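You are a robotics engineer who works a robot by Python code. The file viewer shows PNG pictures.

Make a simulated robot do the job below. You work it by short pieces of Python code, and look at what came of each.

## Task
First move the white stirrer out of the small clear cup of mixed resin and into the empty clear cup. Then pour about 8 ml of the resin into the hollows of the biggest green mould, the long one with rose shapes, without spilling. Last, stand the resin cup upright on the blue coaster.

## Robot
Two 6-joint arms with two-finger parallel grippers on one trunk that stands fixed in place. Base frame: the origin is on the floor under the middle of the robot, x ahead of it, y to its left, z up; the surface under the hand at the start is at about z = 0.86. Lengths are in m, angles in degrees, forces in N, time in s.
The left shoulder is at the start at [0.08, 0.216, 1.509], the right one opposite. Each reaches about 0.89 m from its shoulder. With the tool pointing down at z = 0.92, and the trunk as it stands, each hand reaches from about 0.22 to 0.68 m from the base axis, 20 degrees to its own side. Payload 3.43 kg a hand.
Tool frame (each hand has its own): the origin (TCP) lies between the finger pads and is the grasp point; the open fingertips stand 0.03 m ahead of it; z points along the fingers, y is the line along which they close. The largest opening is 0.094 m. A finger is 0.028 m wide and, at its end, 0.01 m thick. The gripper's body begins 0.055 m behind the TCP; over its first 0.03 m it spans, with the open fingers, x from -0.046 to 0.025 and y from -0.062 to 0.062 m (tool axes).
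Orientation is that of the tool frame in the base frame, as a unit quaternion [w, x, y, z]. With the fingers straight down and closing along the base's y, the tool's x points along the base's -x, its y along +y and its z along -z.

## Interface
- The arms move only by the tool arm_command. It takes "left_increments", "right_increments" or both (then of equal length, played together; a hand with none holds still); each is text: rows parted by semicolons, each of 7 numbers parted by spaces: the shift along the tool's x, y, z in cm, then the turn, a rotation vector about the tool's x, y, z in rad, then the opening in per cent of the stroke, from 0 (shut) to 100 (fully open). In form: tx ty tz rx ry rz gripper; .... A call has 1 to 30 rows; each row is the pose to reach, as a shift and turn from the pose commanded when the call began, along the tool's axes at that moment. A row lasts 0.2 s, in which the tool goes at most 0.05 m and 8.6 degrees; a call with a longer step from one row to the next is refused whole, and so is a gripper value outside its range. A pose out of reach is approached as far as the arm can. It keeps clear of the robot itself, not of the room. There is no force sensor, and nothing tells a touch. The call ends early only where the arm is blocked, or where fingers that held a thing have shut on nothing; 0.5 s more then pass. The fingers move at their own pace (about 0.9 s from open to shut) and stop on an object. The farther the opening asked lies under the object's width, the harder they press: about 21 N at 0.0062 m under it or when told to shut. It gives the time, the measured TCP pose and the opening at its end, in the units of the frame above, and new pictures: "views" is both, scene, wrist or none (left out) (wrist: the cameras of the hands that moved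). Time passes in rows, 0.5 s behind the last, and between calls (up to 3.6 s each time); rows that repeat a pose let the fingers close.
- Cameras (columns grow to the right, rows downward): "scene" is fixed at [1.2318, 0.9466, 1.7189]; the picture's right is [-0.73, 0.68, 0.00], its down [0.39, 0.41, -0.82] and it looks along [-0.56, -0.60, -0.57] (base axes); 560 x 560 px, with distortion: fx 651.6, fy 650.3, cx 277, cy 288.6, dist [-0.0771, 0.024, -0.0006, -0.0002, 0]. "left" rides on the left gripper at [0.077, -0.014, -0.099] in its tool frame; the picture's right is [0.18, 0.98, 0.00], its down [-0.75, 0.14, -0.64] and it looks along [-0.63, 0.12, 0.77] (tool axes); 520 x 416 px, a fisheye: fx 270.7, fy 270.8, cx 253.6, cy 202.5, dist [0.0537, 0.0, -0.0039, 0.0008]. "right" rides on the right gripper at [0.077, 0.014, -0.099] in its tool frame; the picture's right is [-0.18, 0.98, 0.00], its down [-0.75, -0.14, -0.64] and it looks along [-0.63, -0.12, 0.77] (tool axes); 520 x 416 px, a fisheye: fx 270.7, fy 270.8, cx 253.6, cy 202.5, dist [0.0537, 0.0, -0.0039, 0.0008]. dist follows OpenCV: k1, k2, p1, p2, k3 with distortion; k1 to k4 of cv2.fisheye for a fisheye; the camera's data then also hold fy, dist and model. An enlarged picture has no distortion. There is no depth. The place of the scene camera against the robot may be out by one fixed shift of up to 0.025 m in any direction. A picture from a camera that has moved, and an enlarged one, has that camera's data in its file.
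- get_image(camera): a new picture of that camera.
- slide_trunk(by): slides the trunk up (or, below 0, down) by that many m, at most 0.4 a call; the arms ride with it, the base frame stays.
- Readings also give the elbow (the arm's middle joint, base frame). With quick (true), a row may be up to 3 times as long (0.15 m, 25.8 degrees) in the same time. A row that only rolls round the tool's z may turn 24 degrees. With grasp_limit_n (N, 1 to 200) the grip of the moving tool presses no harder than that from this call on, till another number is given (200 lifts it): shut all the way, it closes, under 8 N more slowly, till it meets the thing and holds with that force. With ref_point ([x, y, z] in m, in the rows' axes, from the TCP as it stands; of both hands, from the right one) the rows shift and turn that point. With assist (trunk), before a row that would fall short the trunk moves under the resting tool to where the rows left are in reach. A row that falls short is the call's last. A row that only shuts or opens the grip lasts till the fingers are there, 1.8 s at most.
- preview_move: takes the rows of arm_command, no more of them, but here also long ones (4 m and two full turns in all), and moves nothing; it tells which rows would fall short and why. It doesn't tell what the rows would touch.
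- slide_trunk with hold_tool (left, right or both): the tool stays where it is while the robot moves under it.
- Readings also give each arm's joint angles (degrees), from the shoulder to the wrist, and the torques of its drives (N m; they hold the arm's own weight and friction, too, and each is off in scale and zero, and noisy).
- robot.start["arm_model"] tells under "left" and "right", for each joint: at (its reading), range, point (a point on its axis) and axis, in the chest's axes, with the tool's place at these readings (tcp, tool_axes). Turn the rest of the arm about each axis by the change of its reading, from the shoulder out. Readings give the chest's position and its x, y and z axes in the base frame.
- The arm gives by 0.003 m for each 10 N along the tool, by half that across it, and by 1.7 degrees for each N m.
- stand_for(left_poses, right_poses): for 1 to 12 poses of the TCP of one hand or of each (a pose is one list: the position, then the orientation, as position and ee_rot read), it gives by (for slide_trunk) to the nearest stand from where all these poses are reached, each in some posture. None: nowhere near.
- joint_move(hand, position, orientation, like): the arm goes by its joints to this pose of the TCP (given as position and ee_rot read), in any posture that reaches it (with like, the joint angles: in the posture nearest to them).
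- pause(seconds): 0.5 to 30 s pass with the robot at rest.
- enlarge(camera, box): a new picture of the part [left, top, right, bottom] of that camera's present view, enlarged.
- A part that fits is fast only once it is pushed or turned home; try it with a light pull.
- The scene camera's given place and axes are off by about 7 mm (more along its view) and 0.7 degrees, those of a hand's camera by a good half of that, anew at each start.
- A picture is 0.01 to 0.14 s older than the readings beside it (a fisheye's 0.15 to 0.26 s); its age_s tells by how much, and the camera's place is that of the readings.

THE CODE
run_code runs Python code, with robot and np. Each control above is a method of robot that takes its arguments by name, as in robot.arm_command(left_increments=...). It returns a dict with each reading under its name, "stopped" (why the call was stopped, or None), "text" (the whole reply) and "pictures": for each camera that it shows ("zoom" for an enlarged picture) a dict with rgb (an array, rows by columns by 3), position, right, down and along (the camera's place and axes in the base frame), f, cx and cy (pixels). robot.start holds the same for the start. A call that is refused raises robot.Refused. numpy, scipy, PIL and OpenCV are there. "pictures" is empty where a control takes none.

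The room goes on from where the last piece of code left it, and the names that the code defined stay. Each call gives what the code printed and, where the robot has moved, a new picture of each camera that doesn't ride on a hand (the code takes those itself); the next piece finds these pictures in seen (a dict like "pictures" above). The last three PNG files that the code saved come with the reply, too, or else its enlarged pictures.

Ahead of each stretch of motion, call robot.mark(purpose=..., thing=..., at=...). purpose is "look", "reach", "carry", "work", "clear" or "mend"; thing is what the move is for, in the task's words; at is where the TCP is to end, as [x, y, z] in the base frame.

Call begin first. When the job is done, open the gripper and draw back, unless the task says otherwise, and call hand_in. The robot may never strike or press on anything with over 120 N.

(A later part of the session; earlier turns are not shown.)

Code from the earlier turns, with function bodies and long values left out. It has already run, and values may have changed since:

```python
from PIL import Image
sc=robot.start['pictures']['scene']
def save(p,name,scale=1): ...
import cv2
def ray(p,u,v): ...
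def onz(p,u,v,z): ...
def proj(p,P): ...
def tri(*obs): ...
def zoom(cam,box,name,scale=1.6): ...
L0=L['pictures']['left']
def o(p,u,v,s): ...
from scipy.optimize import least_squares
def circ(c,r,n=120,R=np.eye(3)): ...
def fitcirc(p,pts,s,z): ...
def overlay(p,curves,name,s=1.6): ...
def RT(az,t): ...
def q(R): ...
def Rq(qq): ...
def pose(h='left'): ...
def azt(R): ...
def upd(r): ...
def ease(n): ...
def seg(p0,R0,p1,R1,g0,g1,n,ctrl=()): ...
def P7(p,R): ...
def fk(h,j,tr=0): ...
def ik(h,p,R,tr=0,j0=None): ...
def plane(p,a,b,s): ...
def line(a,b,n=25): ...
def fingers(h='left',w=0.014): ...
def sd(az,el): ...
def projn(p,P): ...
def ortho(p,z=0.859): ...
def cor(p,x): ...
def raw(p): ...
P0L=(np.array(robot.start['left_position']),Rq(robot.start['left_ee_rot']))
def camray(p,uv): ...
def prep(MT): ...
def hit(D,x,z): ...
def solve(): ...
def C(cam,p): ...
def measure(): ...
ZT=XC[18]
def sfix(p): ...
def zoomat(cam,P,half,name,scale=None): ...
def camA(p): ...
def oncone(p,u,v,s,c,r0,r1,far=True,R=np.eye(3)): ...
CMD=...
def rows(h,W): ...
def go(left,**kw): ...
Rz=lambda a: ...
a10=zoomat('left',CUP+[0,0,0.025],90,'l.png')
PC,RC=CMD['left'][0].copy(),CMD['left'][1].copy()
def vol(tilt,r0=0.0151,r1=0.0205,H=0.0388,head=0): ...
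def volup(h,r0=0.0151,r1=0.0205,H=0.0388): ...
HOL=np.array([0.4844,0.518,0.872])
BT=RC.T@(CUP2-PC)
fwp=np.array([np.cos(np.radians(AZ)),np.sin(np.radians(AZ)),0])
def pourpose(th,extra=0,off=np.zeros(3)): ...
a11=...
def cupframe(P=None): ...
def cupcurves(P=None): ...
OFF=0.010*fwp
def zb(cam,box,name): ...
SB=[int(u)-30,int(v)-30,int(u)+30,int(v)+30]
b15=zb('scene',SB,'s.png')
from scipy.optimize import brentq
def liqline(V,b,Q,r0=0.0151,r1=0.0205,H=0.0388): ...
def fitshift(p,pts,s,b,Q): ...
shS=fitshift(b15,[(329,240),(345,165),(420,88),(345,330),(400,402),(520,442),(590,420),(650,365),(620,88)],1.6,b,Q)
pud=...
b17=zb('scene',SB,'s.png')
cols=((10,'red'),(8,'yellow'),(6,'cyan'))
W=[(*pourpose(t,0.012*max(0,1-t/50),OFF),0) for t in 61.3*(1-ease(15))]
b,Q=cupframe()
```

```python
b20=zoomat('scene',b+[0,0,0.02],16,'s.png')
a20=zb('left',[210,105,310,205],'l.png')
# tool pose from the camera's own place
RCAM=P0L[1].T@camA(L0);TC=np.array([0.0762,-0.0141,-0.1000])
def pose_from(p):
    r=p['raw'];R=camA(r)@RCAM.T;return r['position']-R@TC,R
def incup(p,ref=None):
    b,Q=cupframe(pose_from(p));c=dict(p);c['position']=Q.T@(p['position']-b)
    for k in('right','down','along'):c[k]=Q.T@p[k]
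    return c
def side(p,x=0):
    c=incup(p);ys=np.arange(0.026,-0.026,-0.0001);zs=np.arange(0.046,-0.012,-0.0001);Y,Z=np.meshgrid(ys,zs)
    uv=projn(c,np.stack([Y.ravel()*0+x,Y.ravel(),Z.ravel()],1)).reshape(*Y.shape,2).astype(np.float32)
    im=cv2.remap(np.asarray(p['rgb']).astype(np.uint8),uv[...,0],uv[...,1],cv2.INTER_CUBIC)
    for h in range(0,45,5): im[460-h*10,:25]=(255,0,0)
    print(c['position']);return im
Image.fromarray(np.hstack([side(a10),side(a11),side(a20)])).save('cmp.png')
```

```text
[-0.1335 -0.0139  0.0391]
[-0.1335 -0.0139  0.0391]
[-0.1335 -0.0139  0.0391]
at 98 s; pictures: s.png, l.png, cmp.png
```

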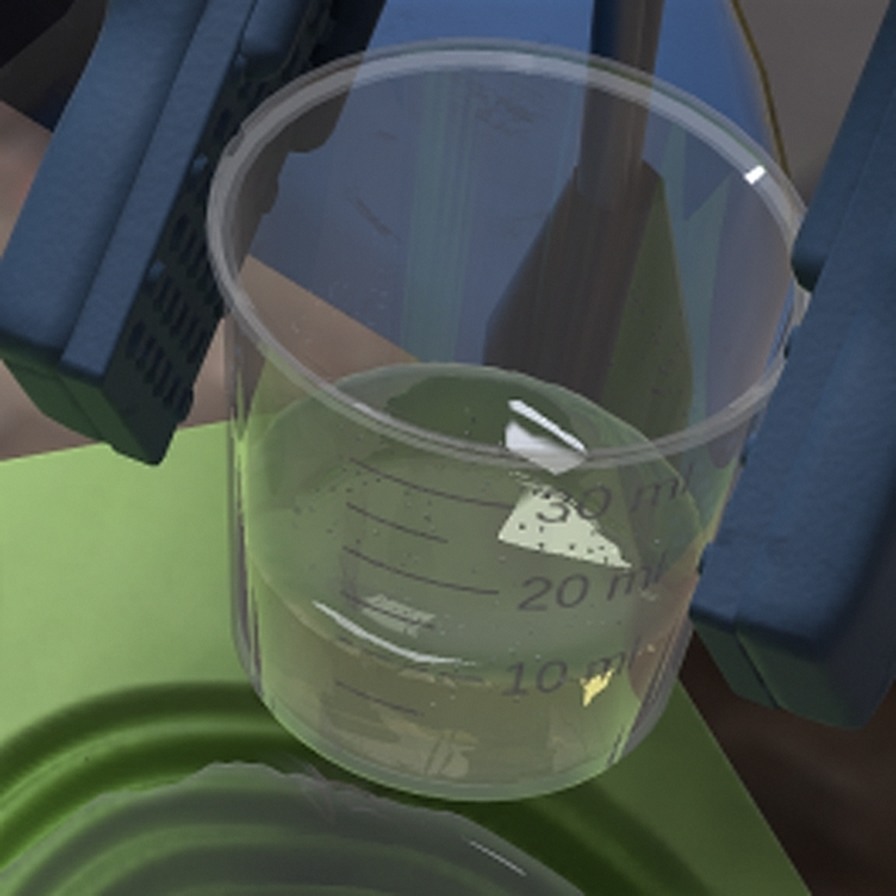

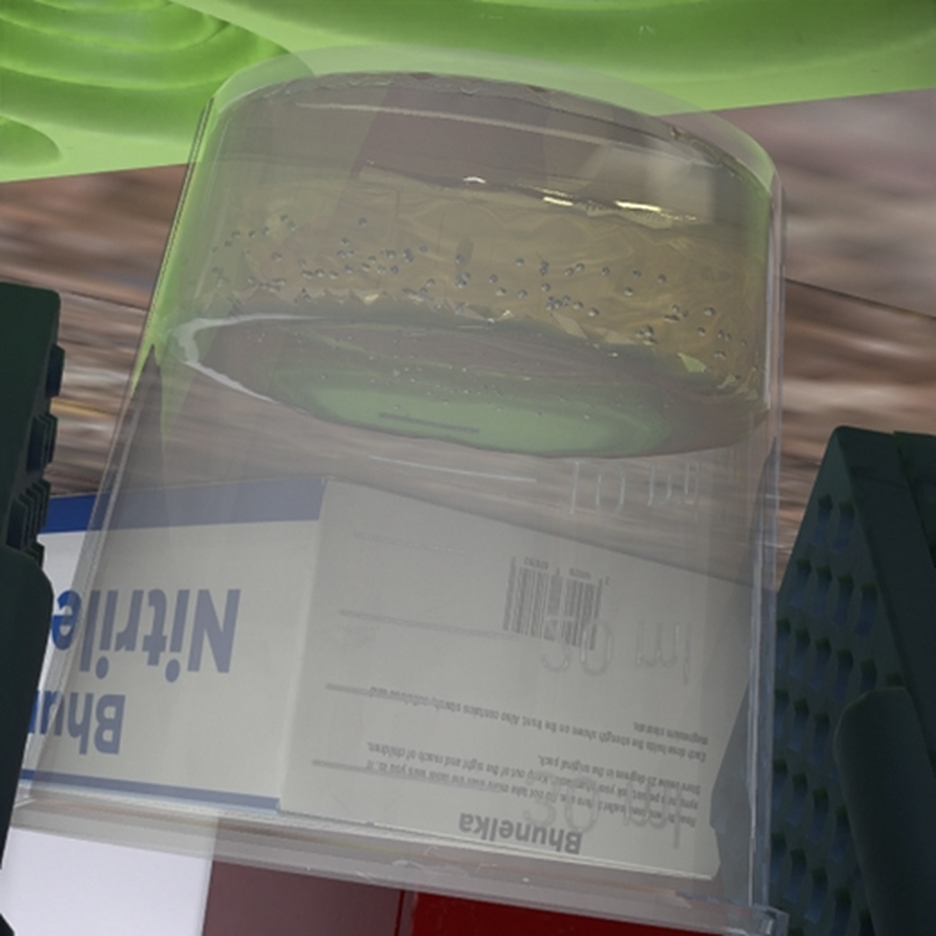

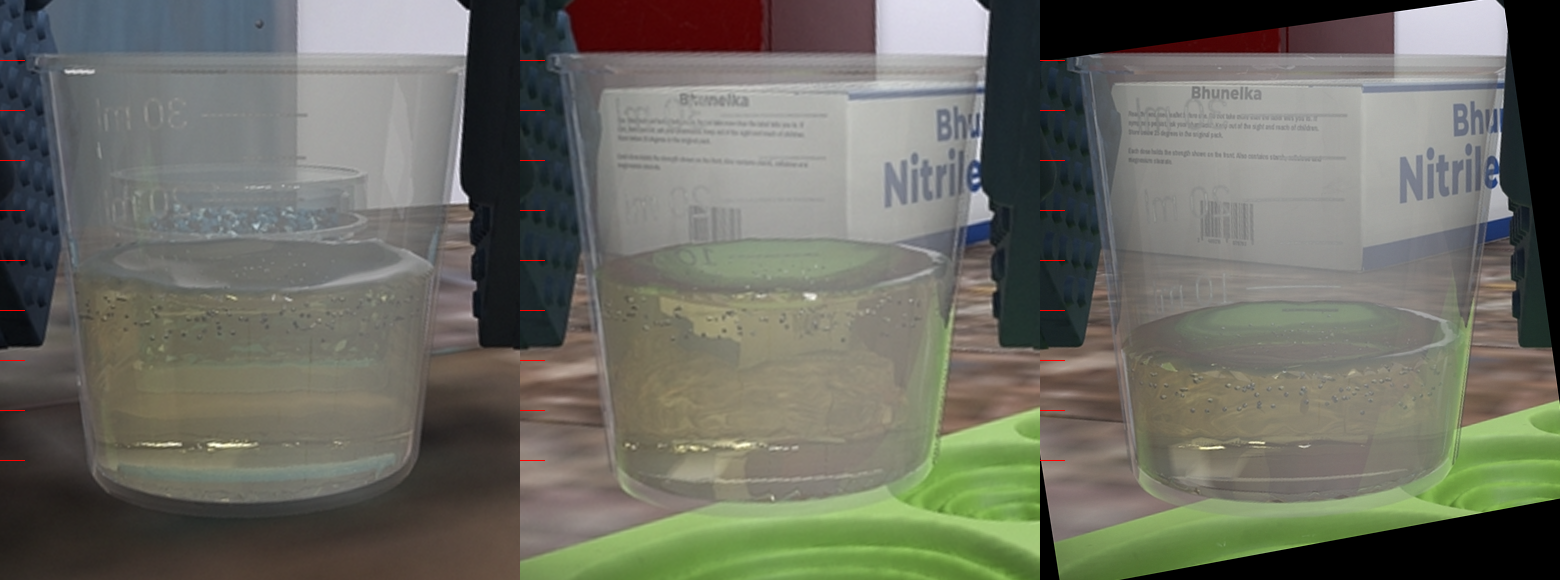

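```python
HOL2=np.array([0.557,0.4528,0.872]);OFF2=HOL2-HOL+0.005*fwp
TH2=63.7
ths=np.r_[54*(1-np.cos(np.pi*0.85*np.arange(1,16)/15))/(1-np.cos(np.pi*0.85)),54+(TH2-54)*np.sin(np.pi/2*np.arange(1,8)/7)]
ss=np.r_[ease(13),np.ones(9)]
W=[(*pourpose(t,0.012*max(0,1-(t/54)**2),OFF+(OFF2-OFF)*s),0) for t,s in zip(ths,ss)];W+=[W[-1]]*8
pv=robot.preview_move(left_increments=rows('left',W));print(pv['text'],np.round(ths,1))
u,v=projn(C('scene',sc),HOL2+[0,0,0.015])[0];SB2=[int(u)-30,int(v)-30,int(u)+30,int(v)+30]
if 'every row is in reach' in pv['text']:
    robot.mark(purpose='work',thing='pour resin into the rose mould',at=[float(v) for v in W[-1][0]])
    go(W)
    b21=zb('scene',SB2,'s.png');a21=zb('left',[210,105,310,205],'l.png')
```

```text
every row is in reach [ 0.5  1.8  4.   6.9 10.6 14.8 19.4 24.4 29.5 34.5 39.3 43.9 47.9 51.3
 54.  56.2 58.2 60.  61.6 62.7 63.5 63.7]
t 103.8 stopped None L [0.5453 0.4497 0.9225] [ 14.88 -11.66   0.25] open 0.0429 j [25.8, 36.6, 0.0, 51.8, -2.4, -99.9, -11.0] trunk [-0.77, 0.07]
  err [-0.0008 -0.0002  0.0003] [ 0.251   0.0303 -0.1181]
at 105 s; pictures: scene, s.png, l.png
```

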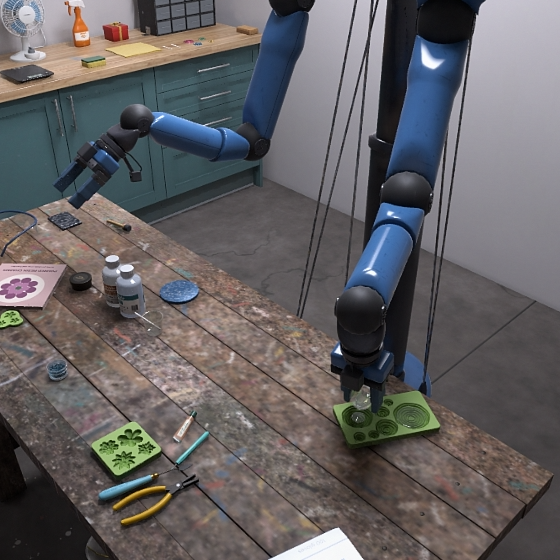

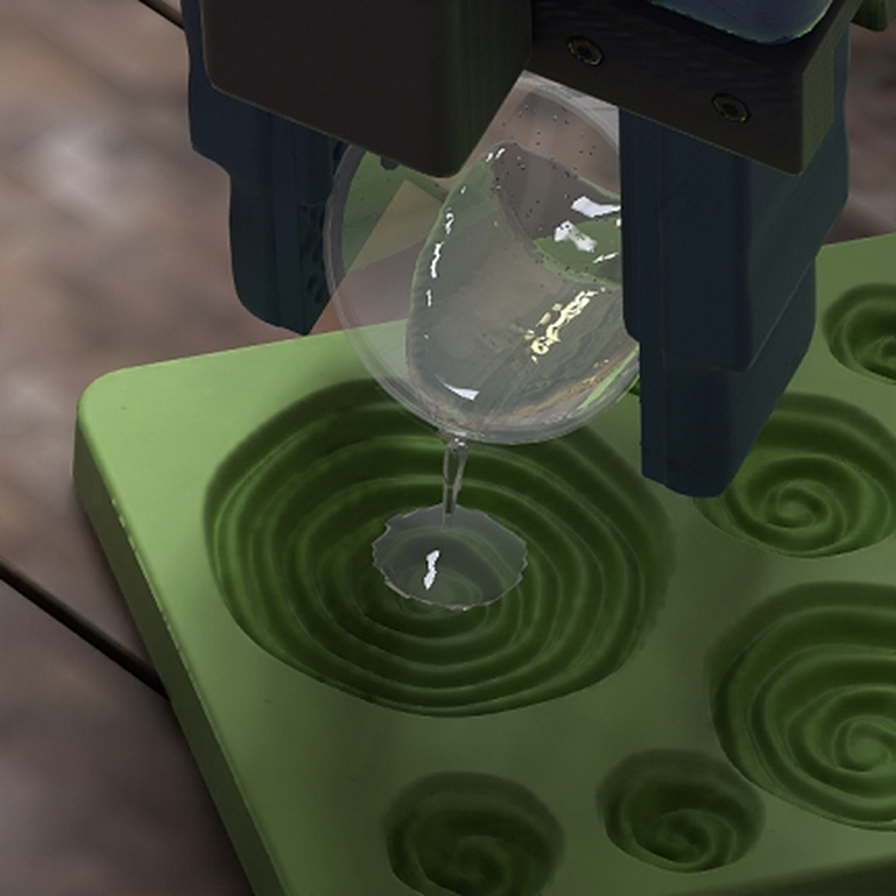

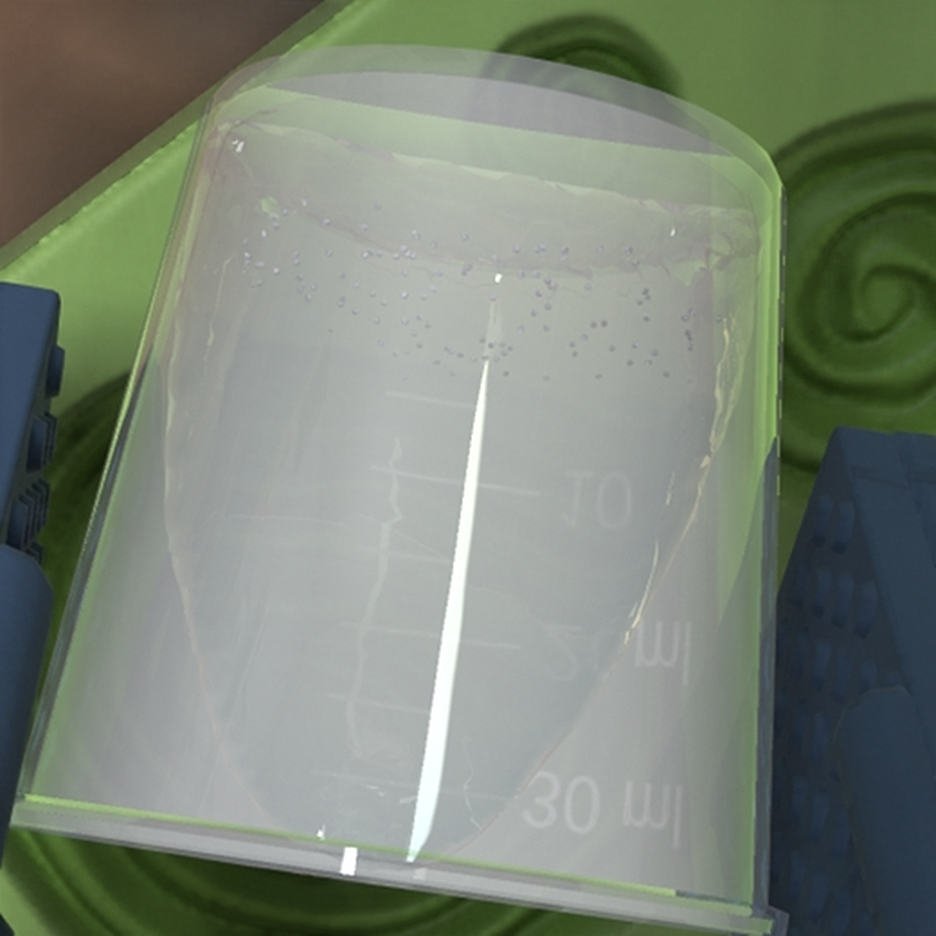

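```python
b22=zb('scene',SB2,'s0.png')
W=[(*pourpose(t,0.012*max(0,1-t/50),OFF2),0) for t in TH2*(1-ease(15))]
robot.mark(purpose='work',thing='pour resin into the rose mould',at=[float(v) for v in W[-1][0]])
go(W)
b23=zoomat('scene',[0.52,0.486,0.885],55,'s.png')
a23=zb('left',[210,105,310,205],'l.png')
Image.fromarray(np.hstack([side(a11),side(a20),side(a23)])).save('cmp.png')
bc=zoomat('scene',[0.546,-0.105,0.865],30,'c.png')
```

```text
t 108.4 stopped None L [0.5269 0.4445 0.9336] [15.   51.8   0.12] open 0.0429 j [32.8, -1.6, 0.0, 95.6, 19.7, -45.3, -25.6] trunk [-0.77, 0.07]
  err [-0.0006 -0.0004  0.001 ] [0.0678 0.2226 0.0052]
[-0.1335 -0.0139  0.0391]
[-0.1335 -0.0139  0.0391]
[-0.1335 -0.0139  0.0391]
at 111 s; pictures: scene, l.png, cmp.png, c.png
```

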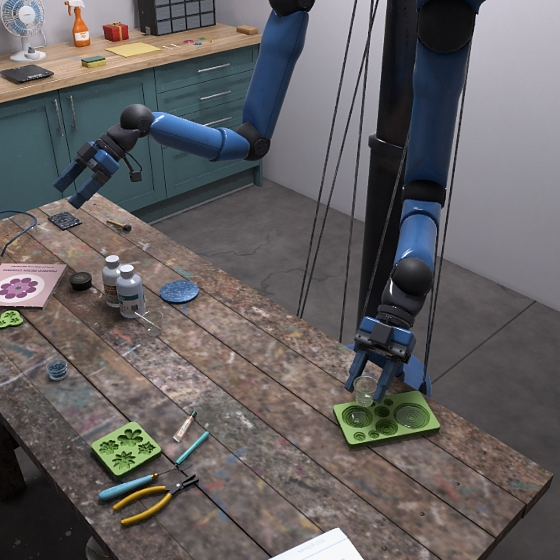

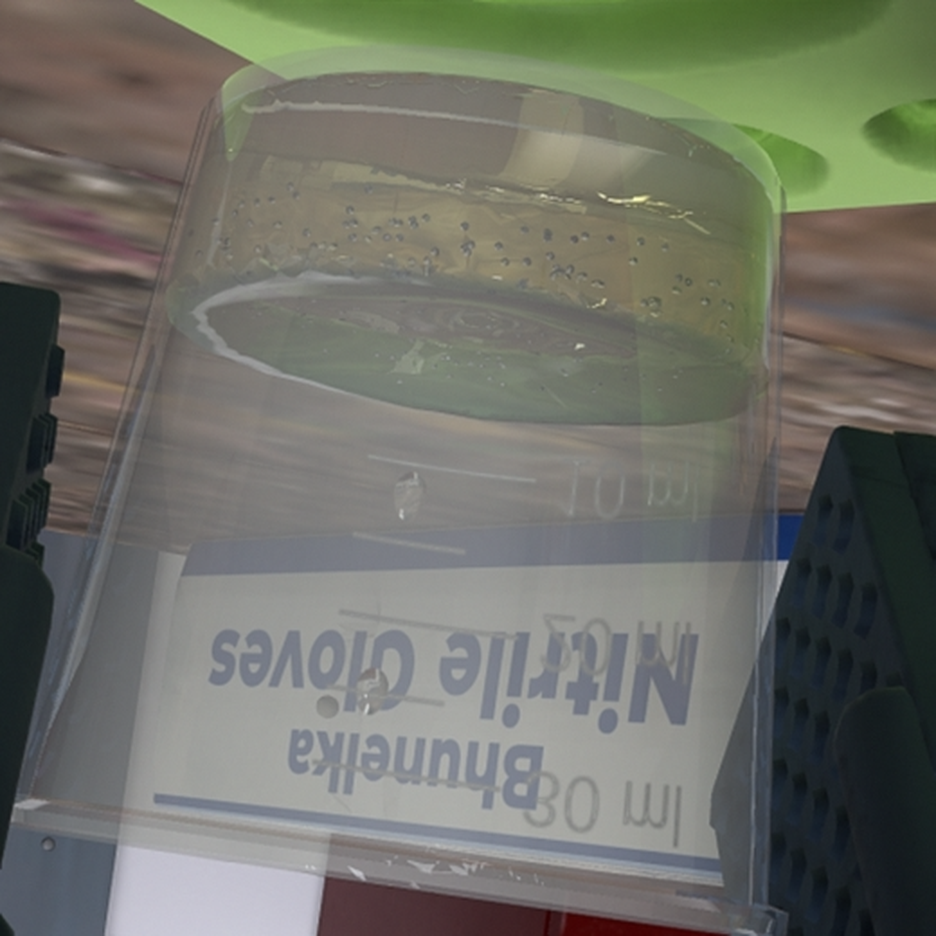

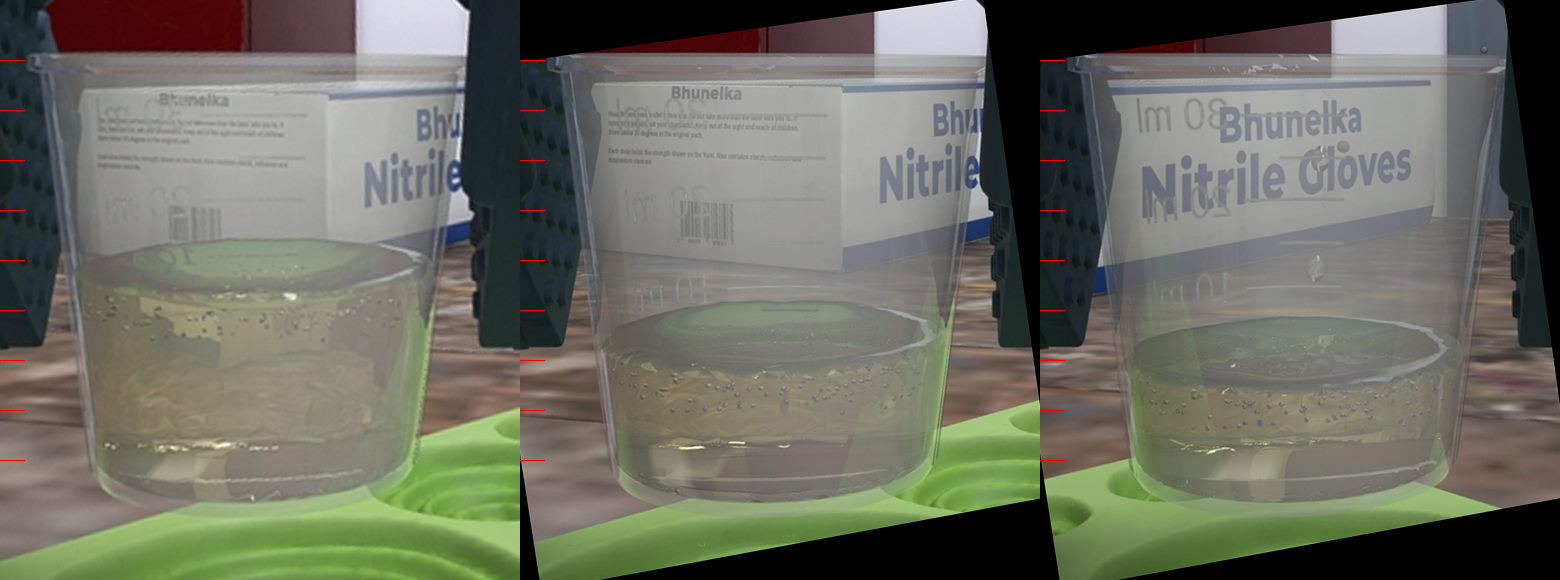

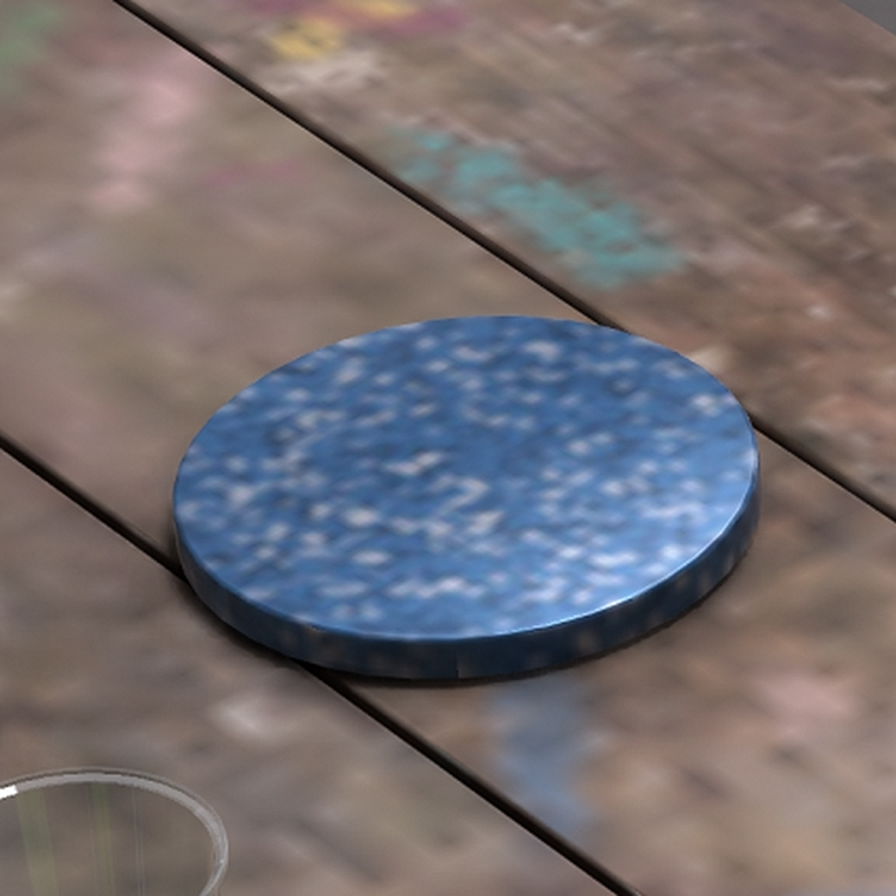

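```python
cp=[(174,495),(205,425),(290,362),(400,324),(510,315),(620,330),(720,380),(759,455),(725,535),(620,602),(450,640),(320,628),(215,578)]
pb=onz(*o(bc,459,679,1.6),ZT)
for dz in (0.006,0.007,0.008,0.009):
    c_,e=fitcirc(bc,cp,1.6,ZT+dz);print(dz,c_,e,'bottom edge r',np.linalg.norm(pb[:2]-c_[:2]))
b24=zoomat('scene',[0.52,0.486,0.885],55,'s.png')
a24=zb('left',[175,50,345,220],'l.png')
print(PC,PC[2]-ZT)
```

```text
0.006 [ 0.5478 -0.0985  0.0449] 0.0004354115219073751 bottom edge r 0.0467772802654084
0.007 [ 0.5486 -0.0972  0.0449] 0.00043489526440711884 bottom edge r 0.04528783840479351
0.008 [ 0.5494 -0.096   0.0448] 0.00043437900689904246 bottom edge r 0.04379885639757431
0.009 [ 0.5502 -0.0947  0.0448] 0.0004338627493748193 bottom edge r 0.04231038279311919
[0.8128 0.0068 0.9003] 0.04061926065455923
at 111 s; pictures: s.png, l.png
```

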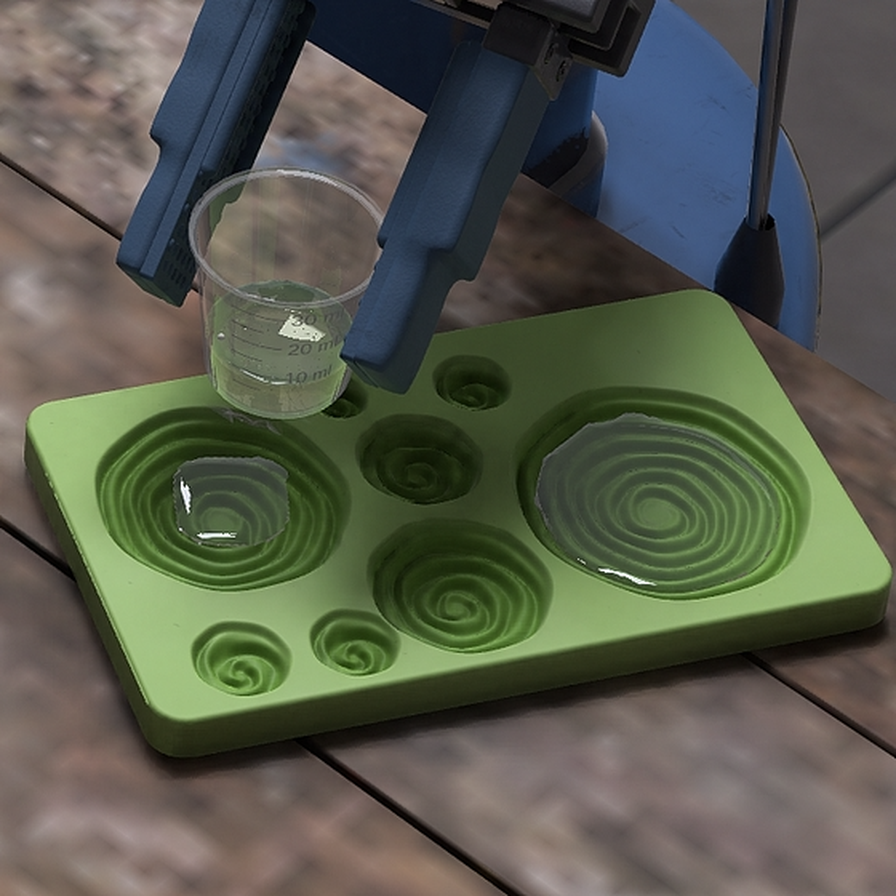

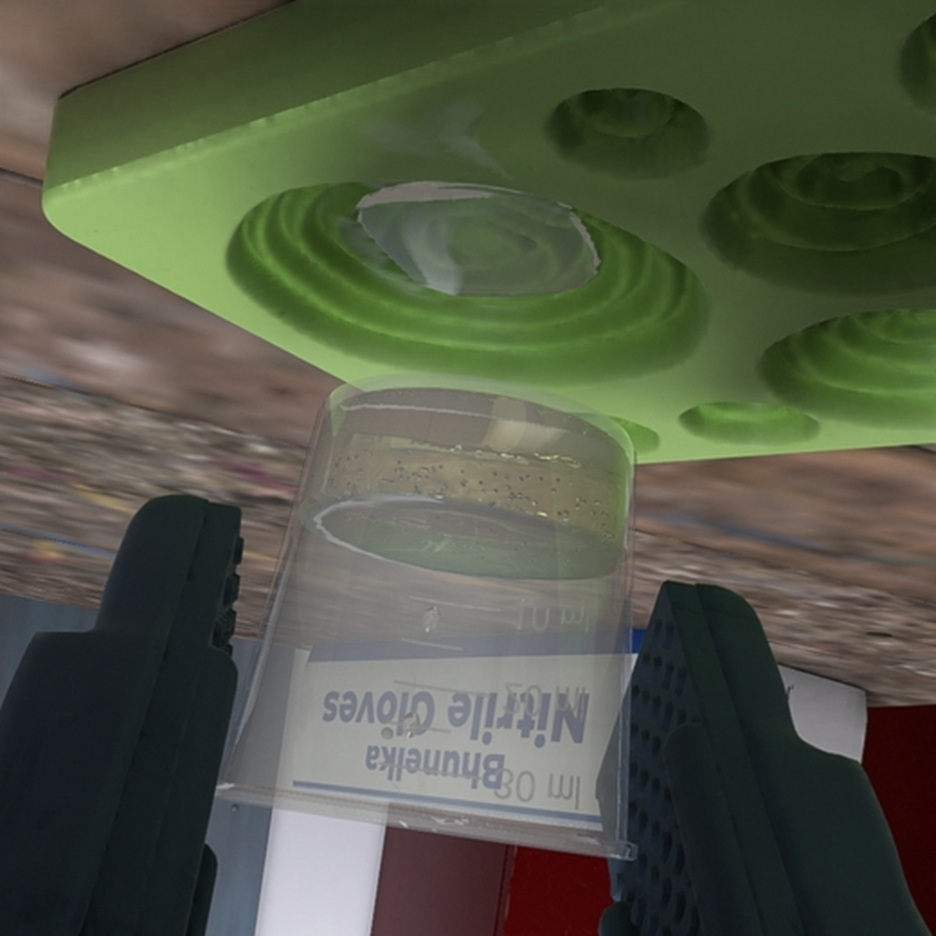

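```python
CO=np.array([0.549,-0.097,ZT+0.0075]);Rp=RT(-35,52);pp=CO-Rp@BT+[0,0,0.0]
p,R=CMD['left']
W=seg(p,R,pp,Rp,0,0,28,ctrl=[p+[0,-0.10,0.03],pp+[-0.005,0.06,0.05],pp+[0,0,0.045]])
print(max(np.linalg.norm(np.diff([w[0] for w in W],axis=0),axis=1)));print(np.array([w[0]-pp for w in W[-9:]]))
pv=robot.preview_move(left_increments=rows('left',W));print(pv['text'])
if 'every row is in reach' in pv['text']:
    robot.mark(purpose='carry',thing='resin cup to the blue coaster',at=[float(v) for v in pp])
    go(W)
    a25=zb('left',[175,50,345,220],'l.png');b25=zoomat('scene',CO+[0,0,0.02],30,'s.png')
    overlay(a25,[(circ(CO,.045),'red')],'l.png',1.8)
```

```text
0.04459456963552562
[[-0.001   0.0185  0.0263]
 [-0.0006  0.0105  0.0217]
 [-0.0003  0.0055  0.017 ]
 [-0.0002  0.0025  0.0125]
 [-0.0001  0.001   0.0083]
 [-0.      0.0003  0.0049]
 [-0.      0.0001  0.0022]
 [-0.      0.      0.0006]
 [ 0.      0.      0.    ]]
every row is in reach
t 116.6 stopped None L [ 0.5396 -0.0904  0.9079] [-34.81  51.87   0.25] open 0.0429 j [-33.3, 6.0, 0.0, 82.2, 1.8, -36.4, -2.5] trunk [-0.77, 0.07]
  err [-0.0004  0.0003  0.0001] [ 0.2787 -0.0366  0.1856]
at 117 s; pictures: scene, s.png, l.png
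```

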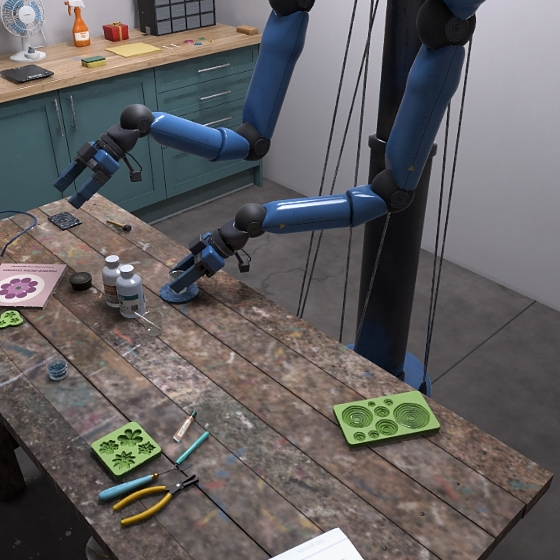

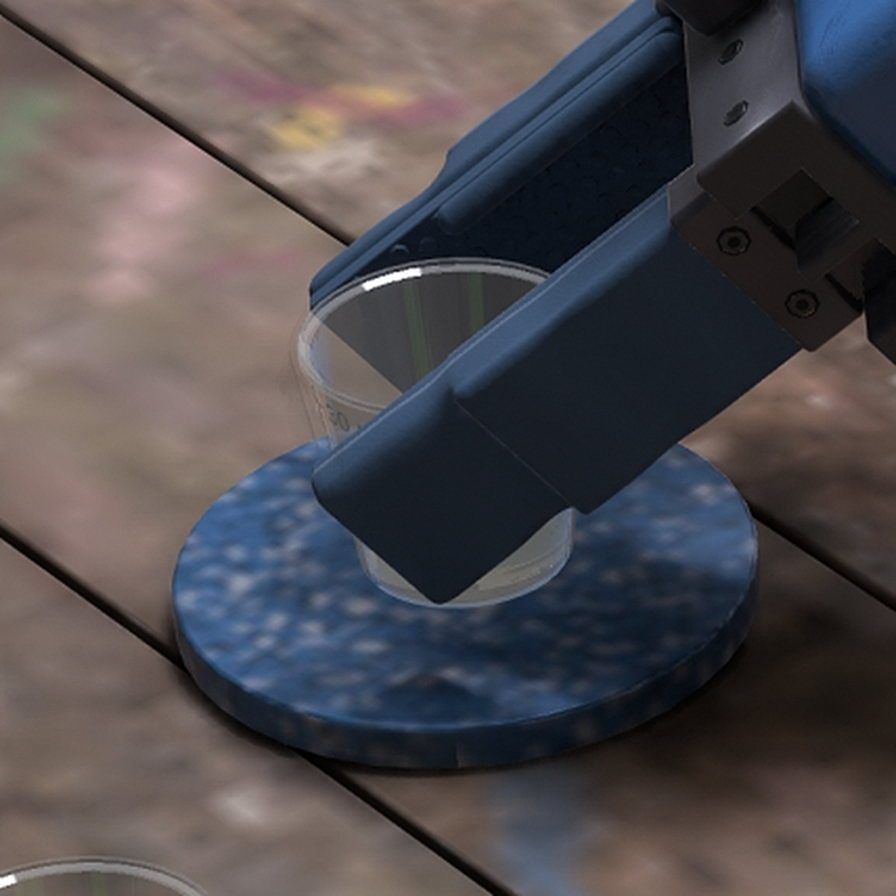

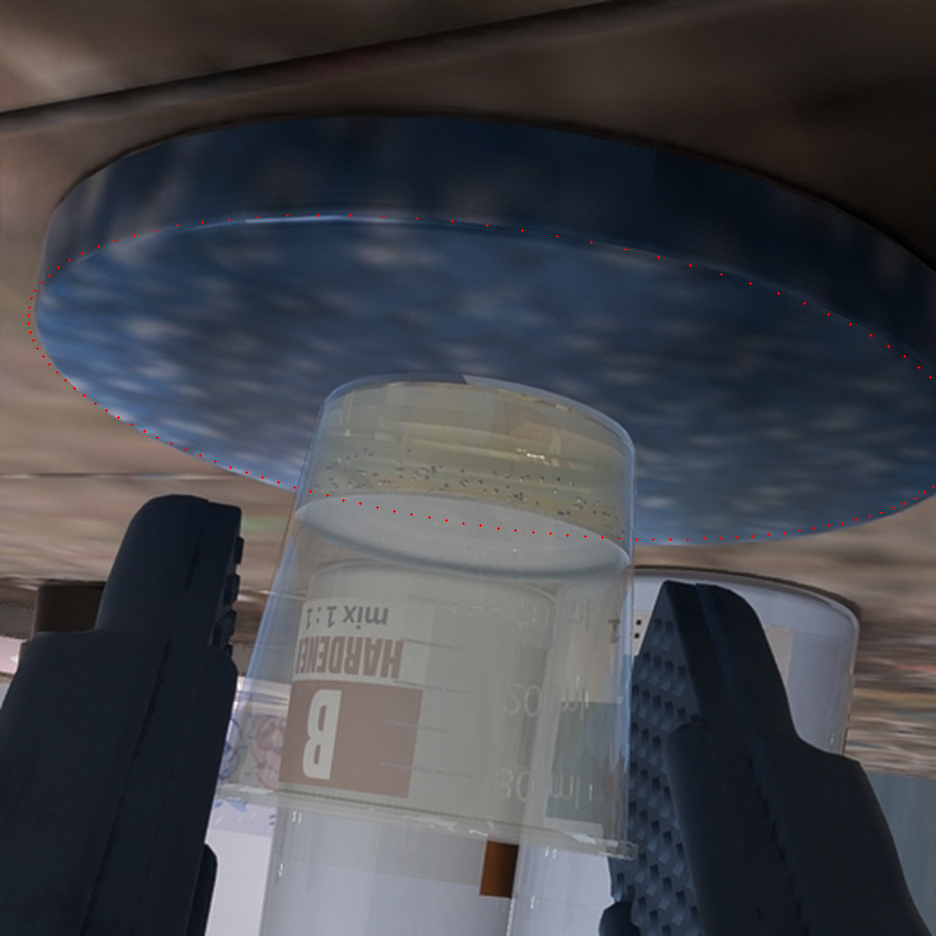

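```python
p,R=CMD['left'];back=p-R[:,2]*0.09+[0,0,0.06]
robot.mark(purpose='clear',thing='resin cup',at=[float(v) for v in back])
go([(p,R,72)]+seg(p,R,back,R,72,100,9))
Image.fromarray(np.hstack([side(a11),side(a23),side(a25)])).save('cmp.png')
f1=zb('scene',[35,235,210,410],'s.png');f2=zb('scene',[300,345,460,505],'m.png')
```

```text
t 119.4 stopped None L [ 0.4805 -0.0498  1.0227] [-34.83  51.77   0.22] open 0.0938 j [-33.0, -4.4, 0.0, 114.8, 1.6, -58.6, -2.1] trunk [-0.77, 0.07]
  err [-0.0014  0.0002 -0.0005] [0.3097 0.0616 0.1705]
[-0.1335 -0.0139  0.0391]
[-0.1335 -0.0139  0.0391]
[-0.1335 -0.0139  0.0391]
at 119 s; pictures: scene, cmp.png, s.png, m.png
```

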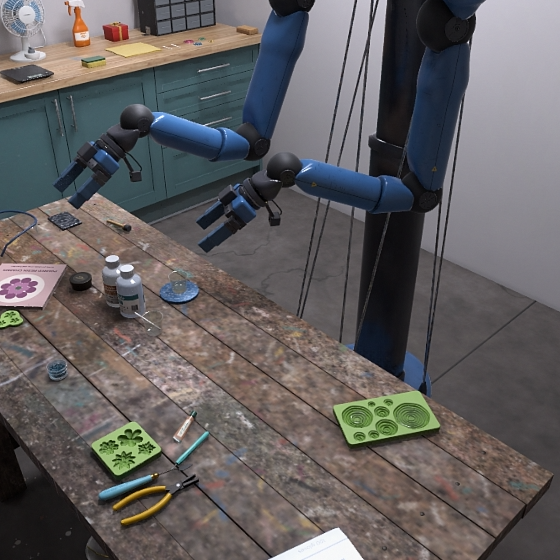

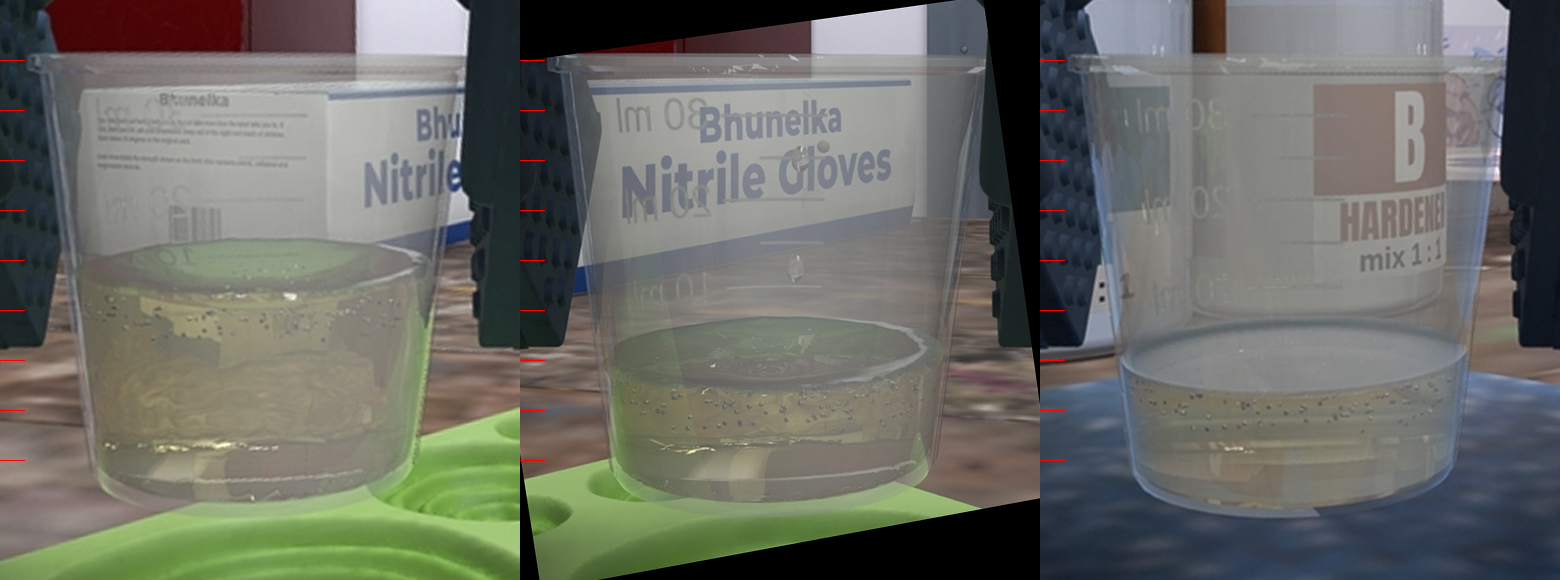

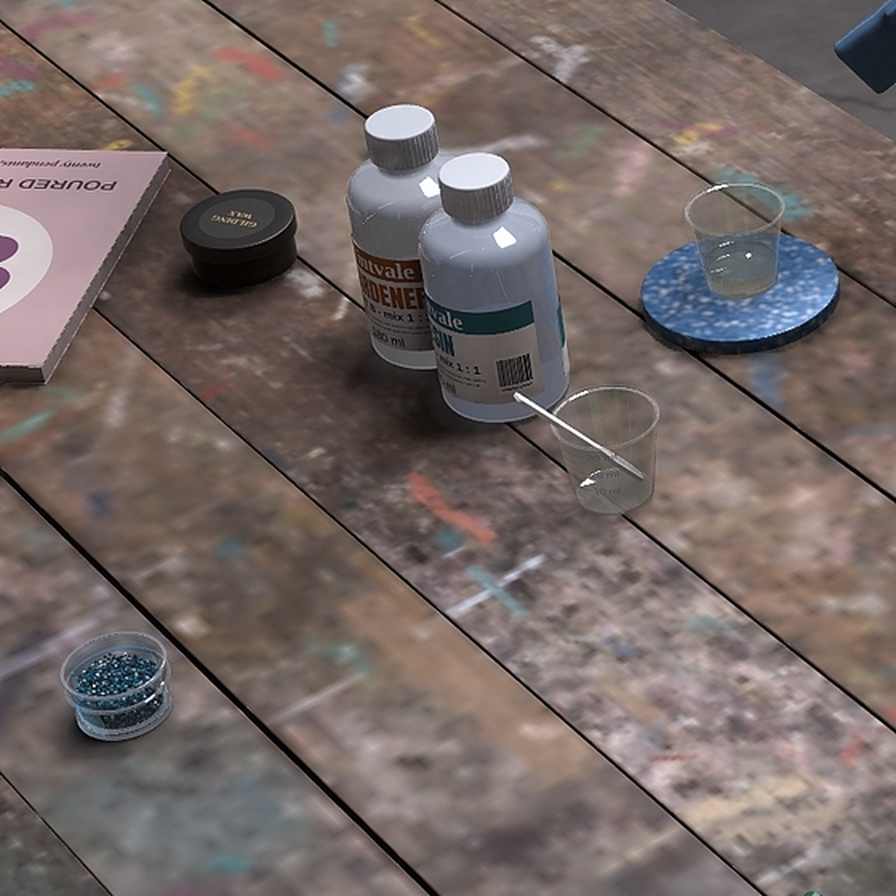

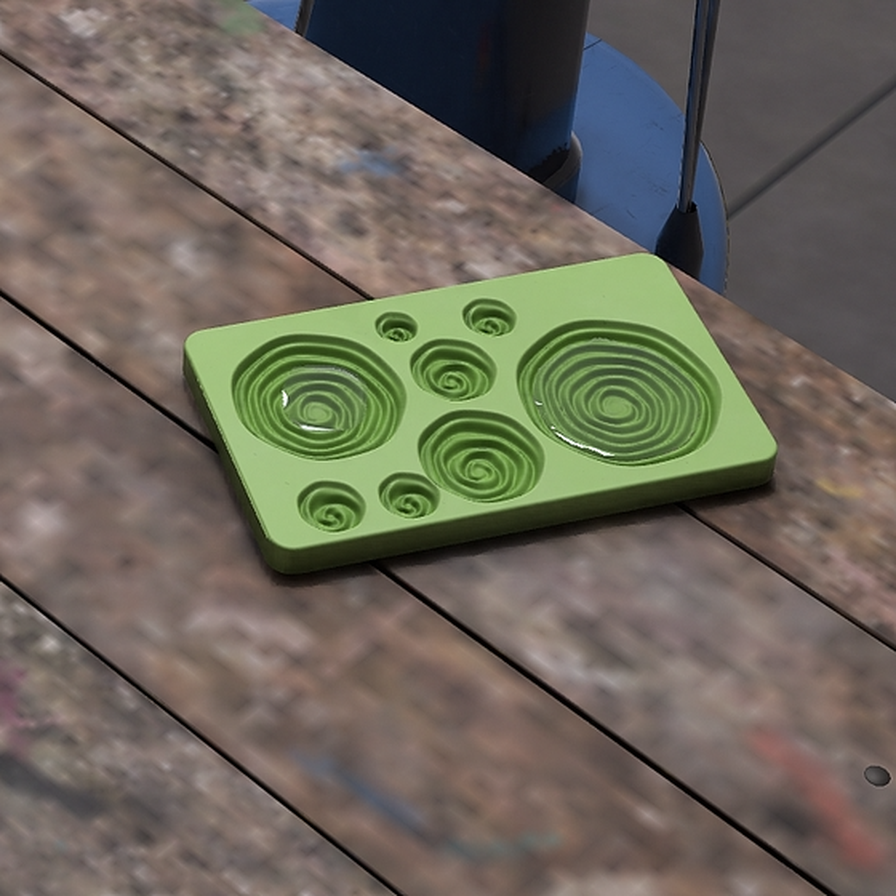

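Request:
hand_in()

```text
Handed in.
```

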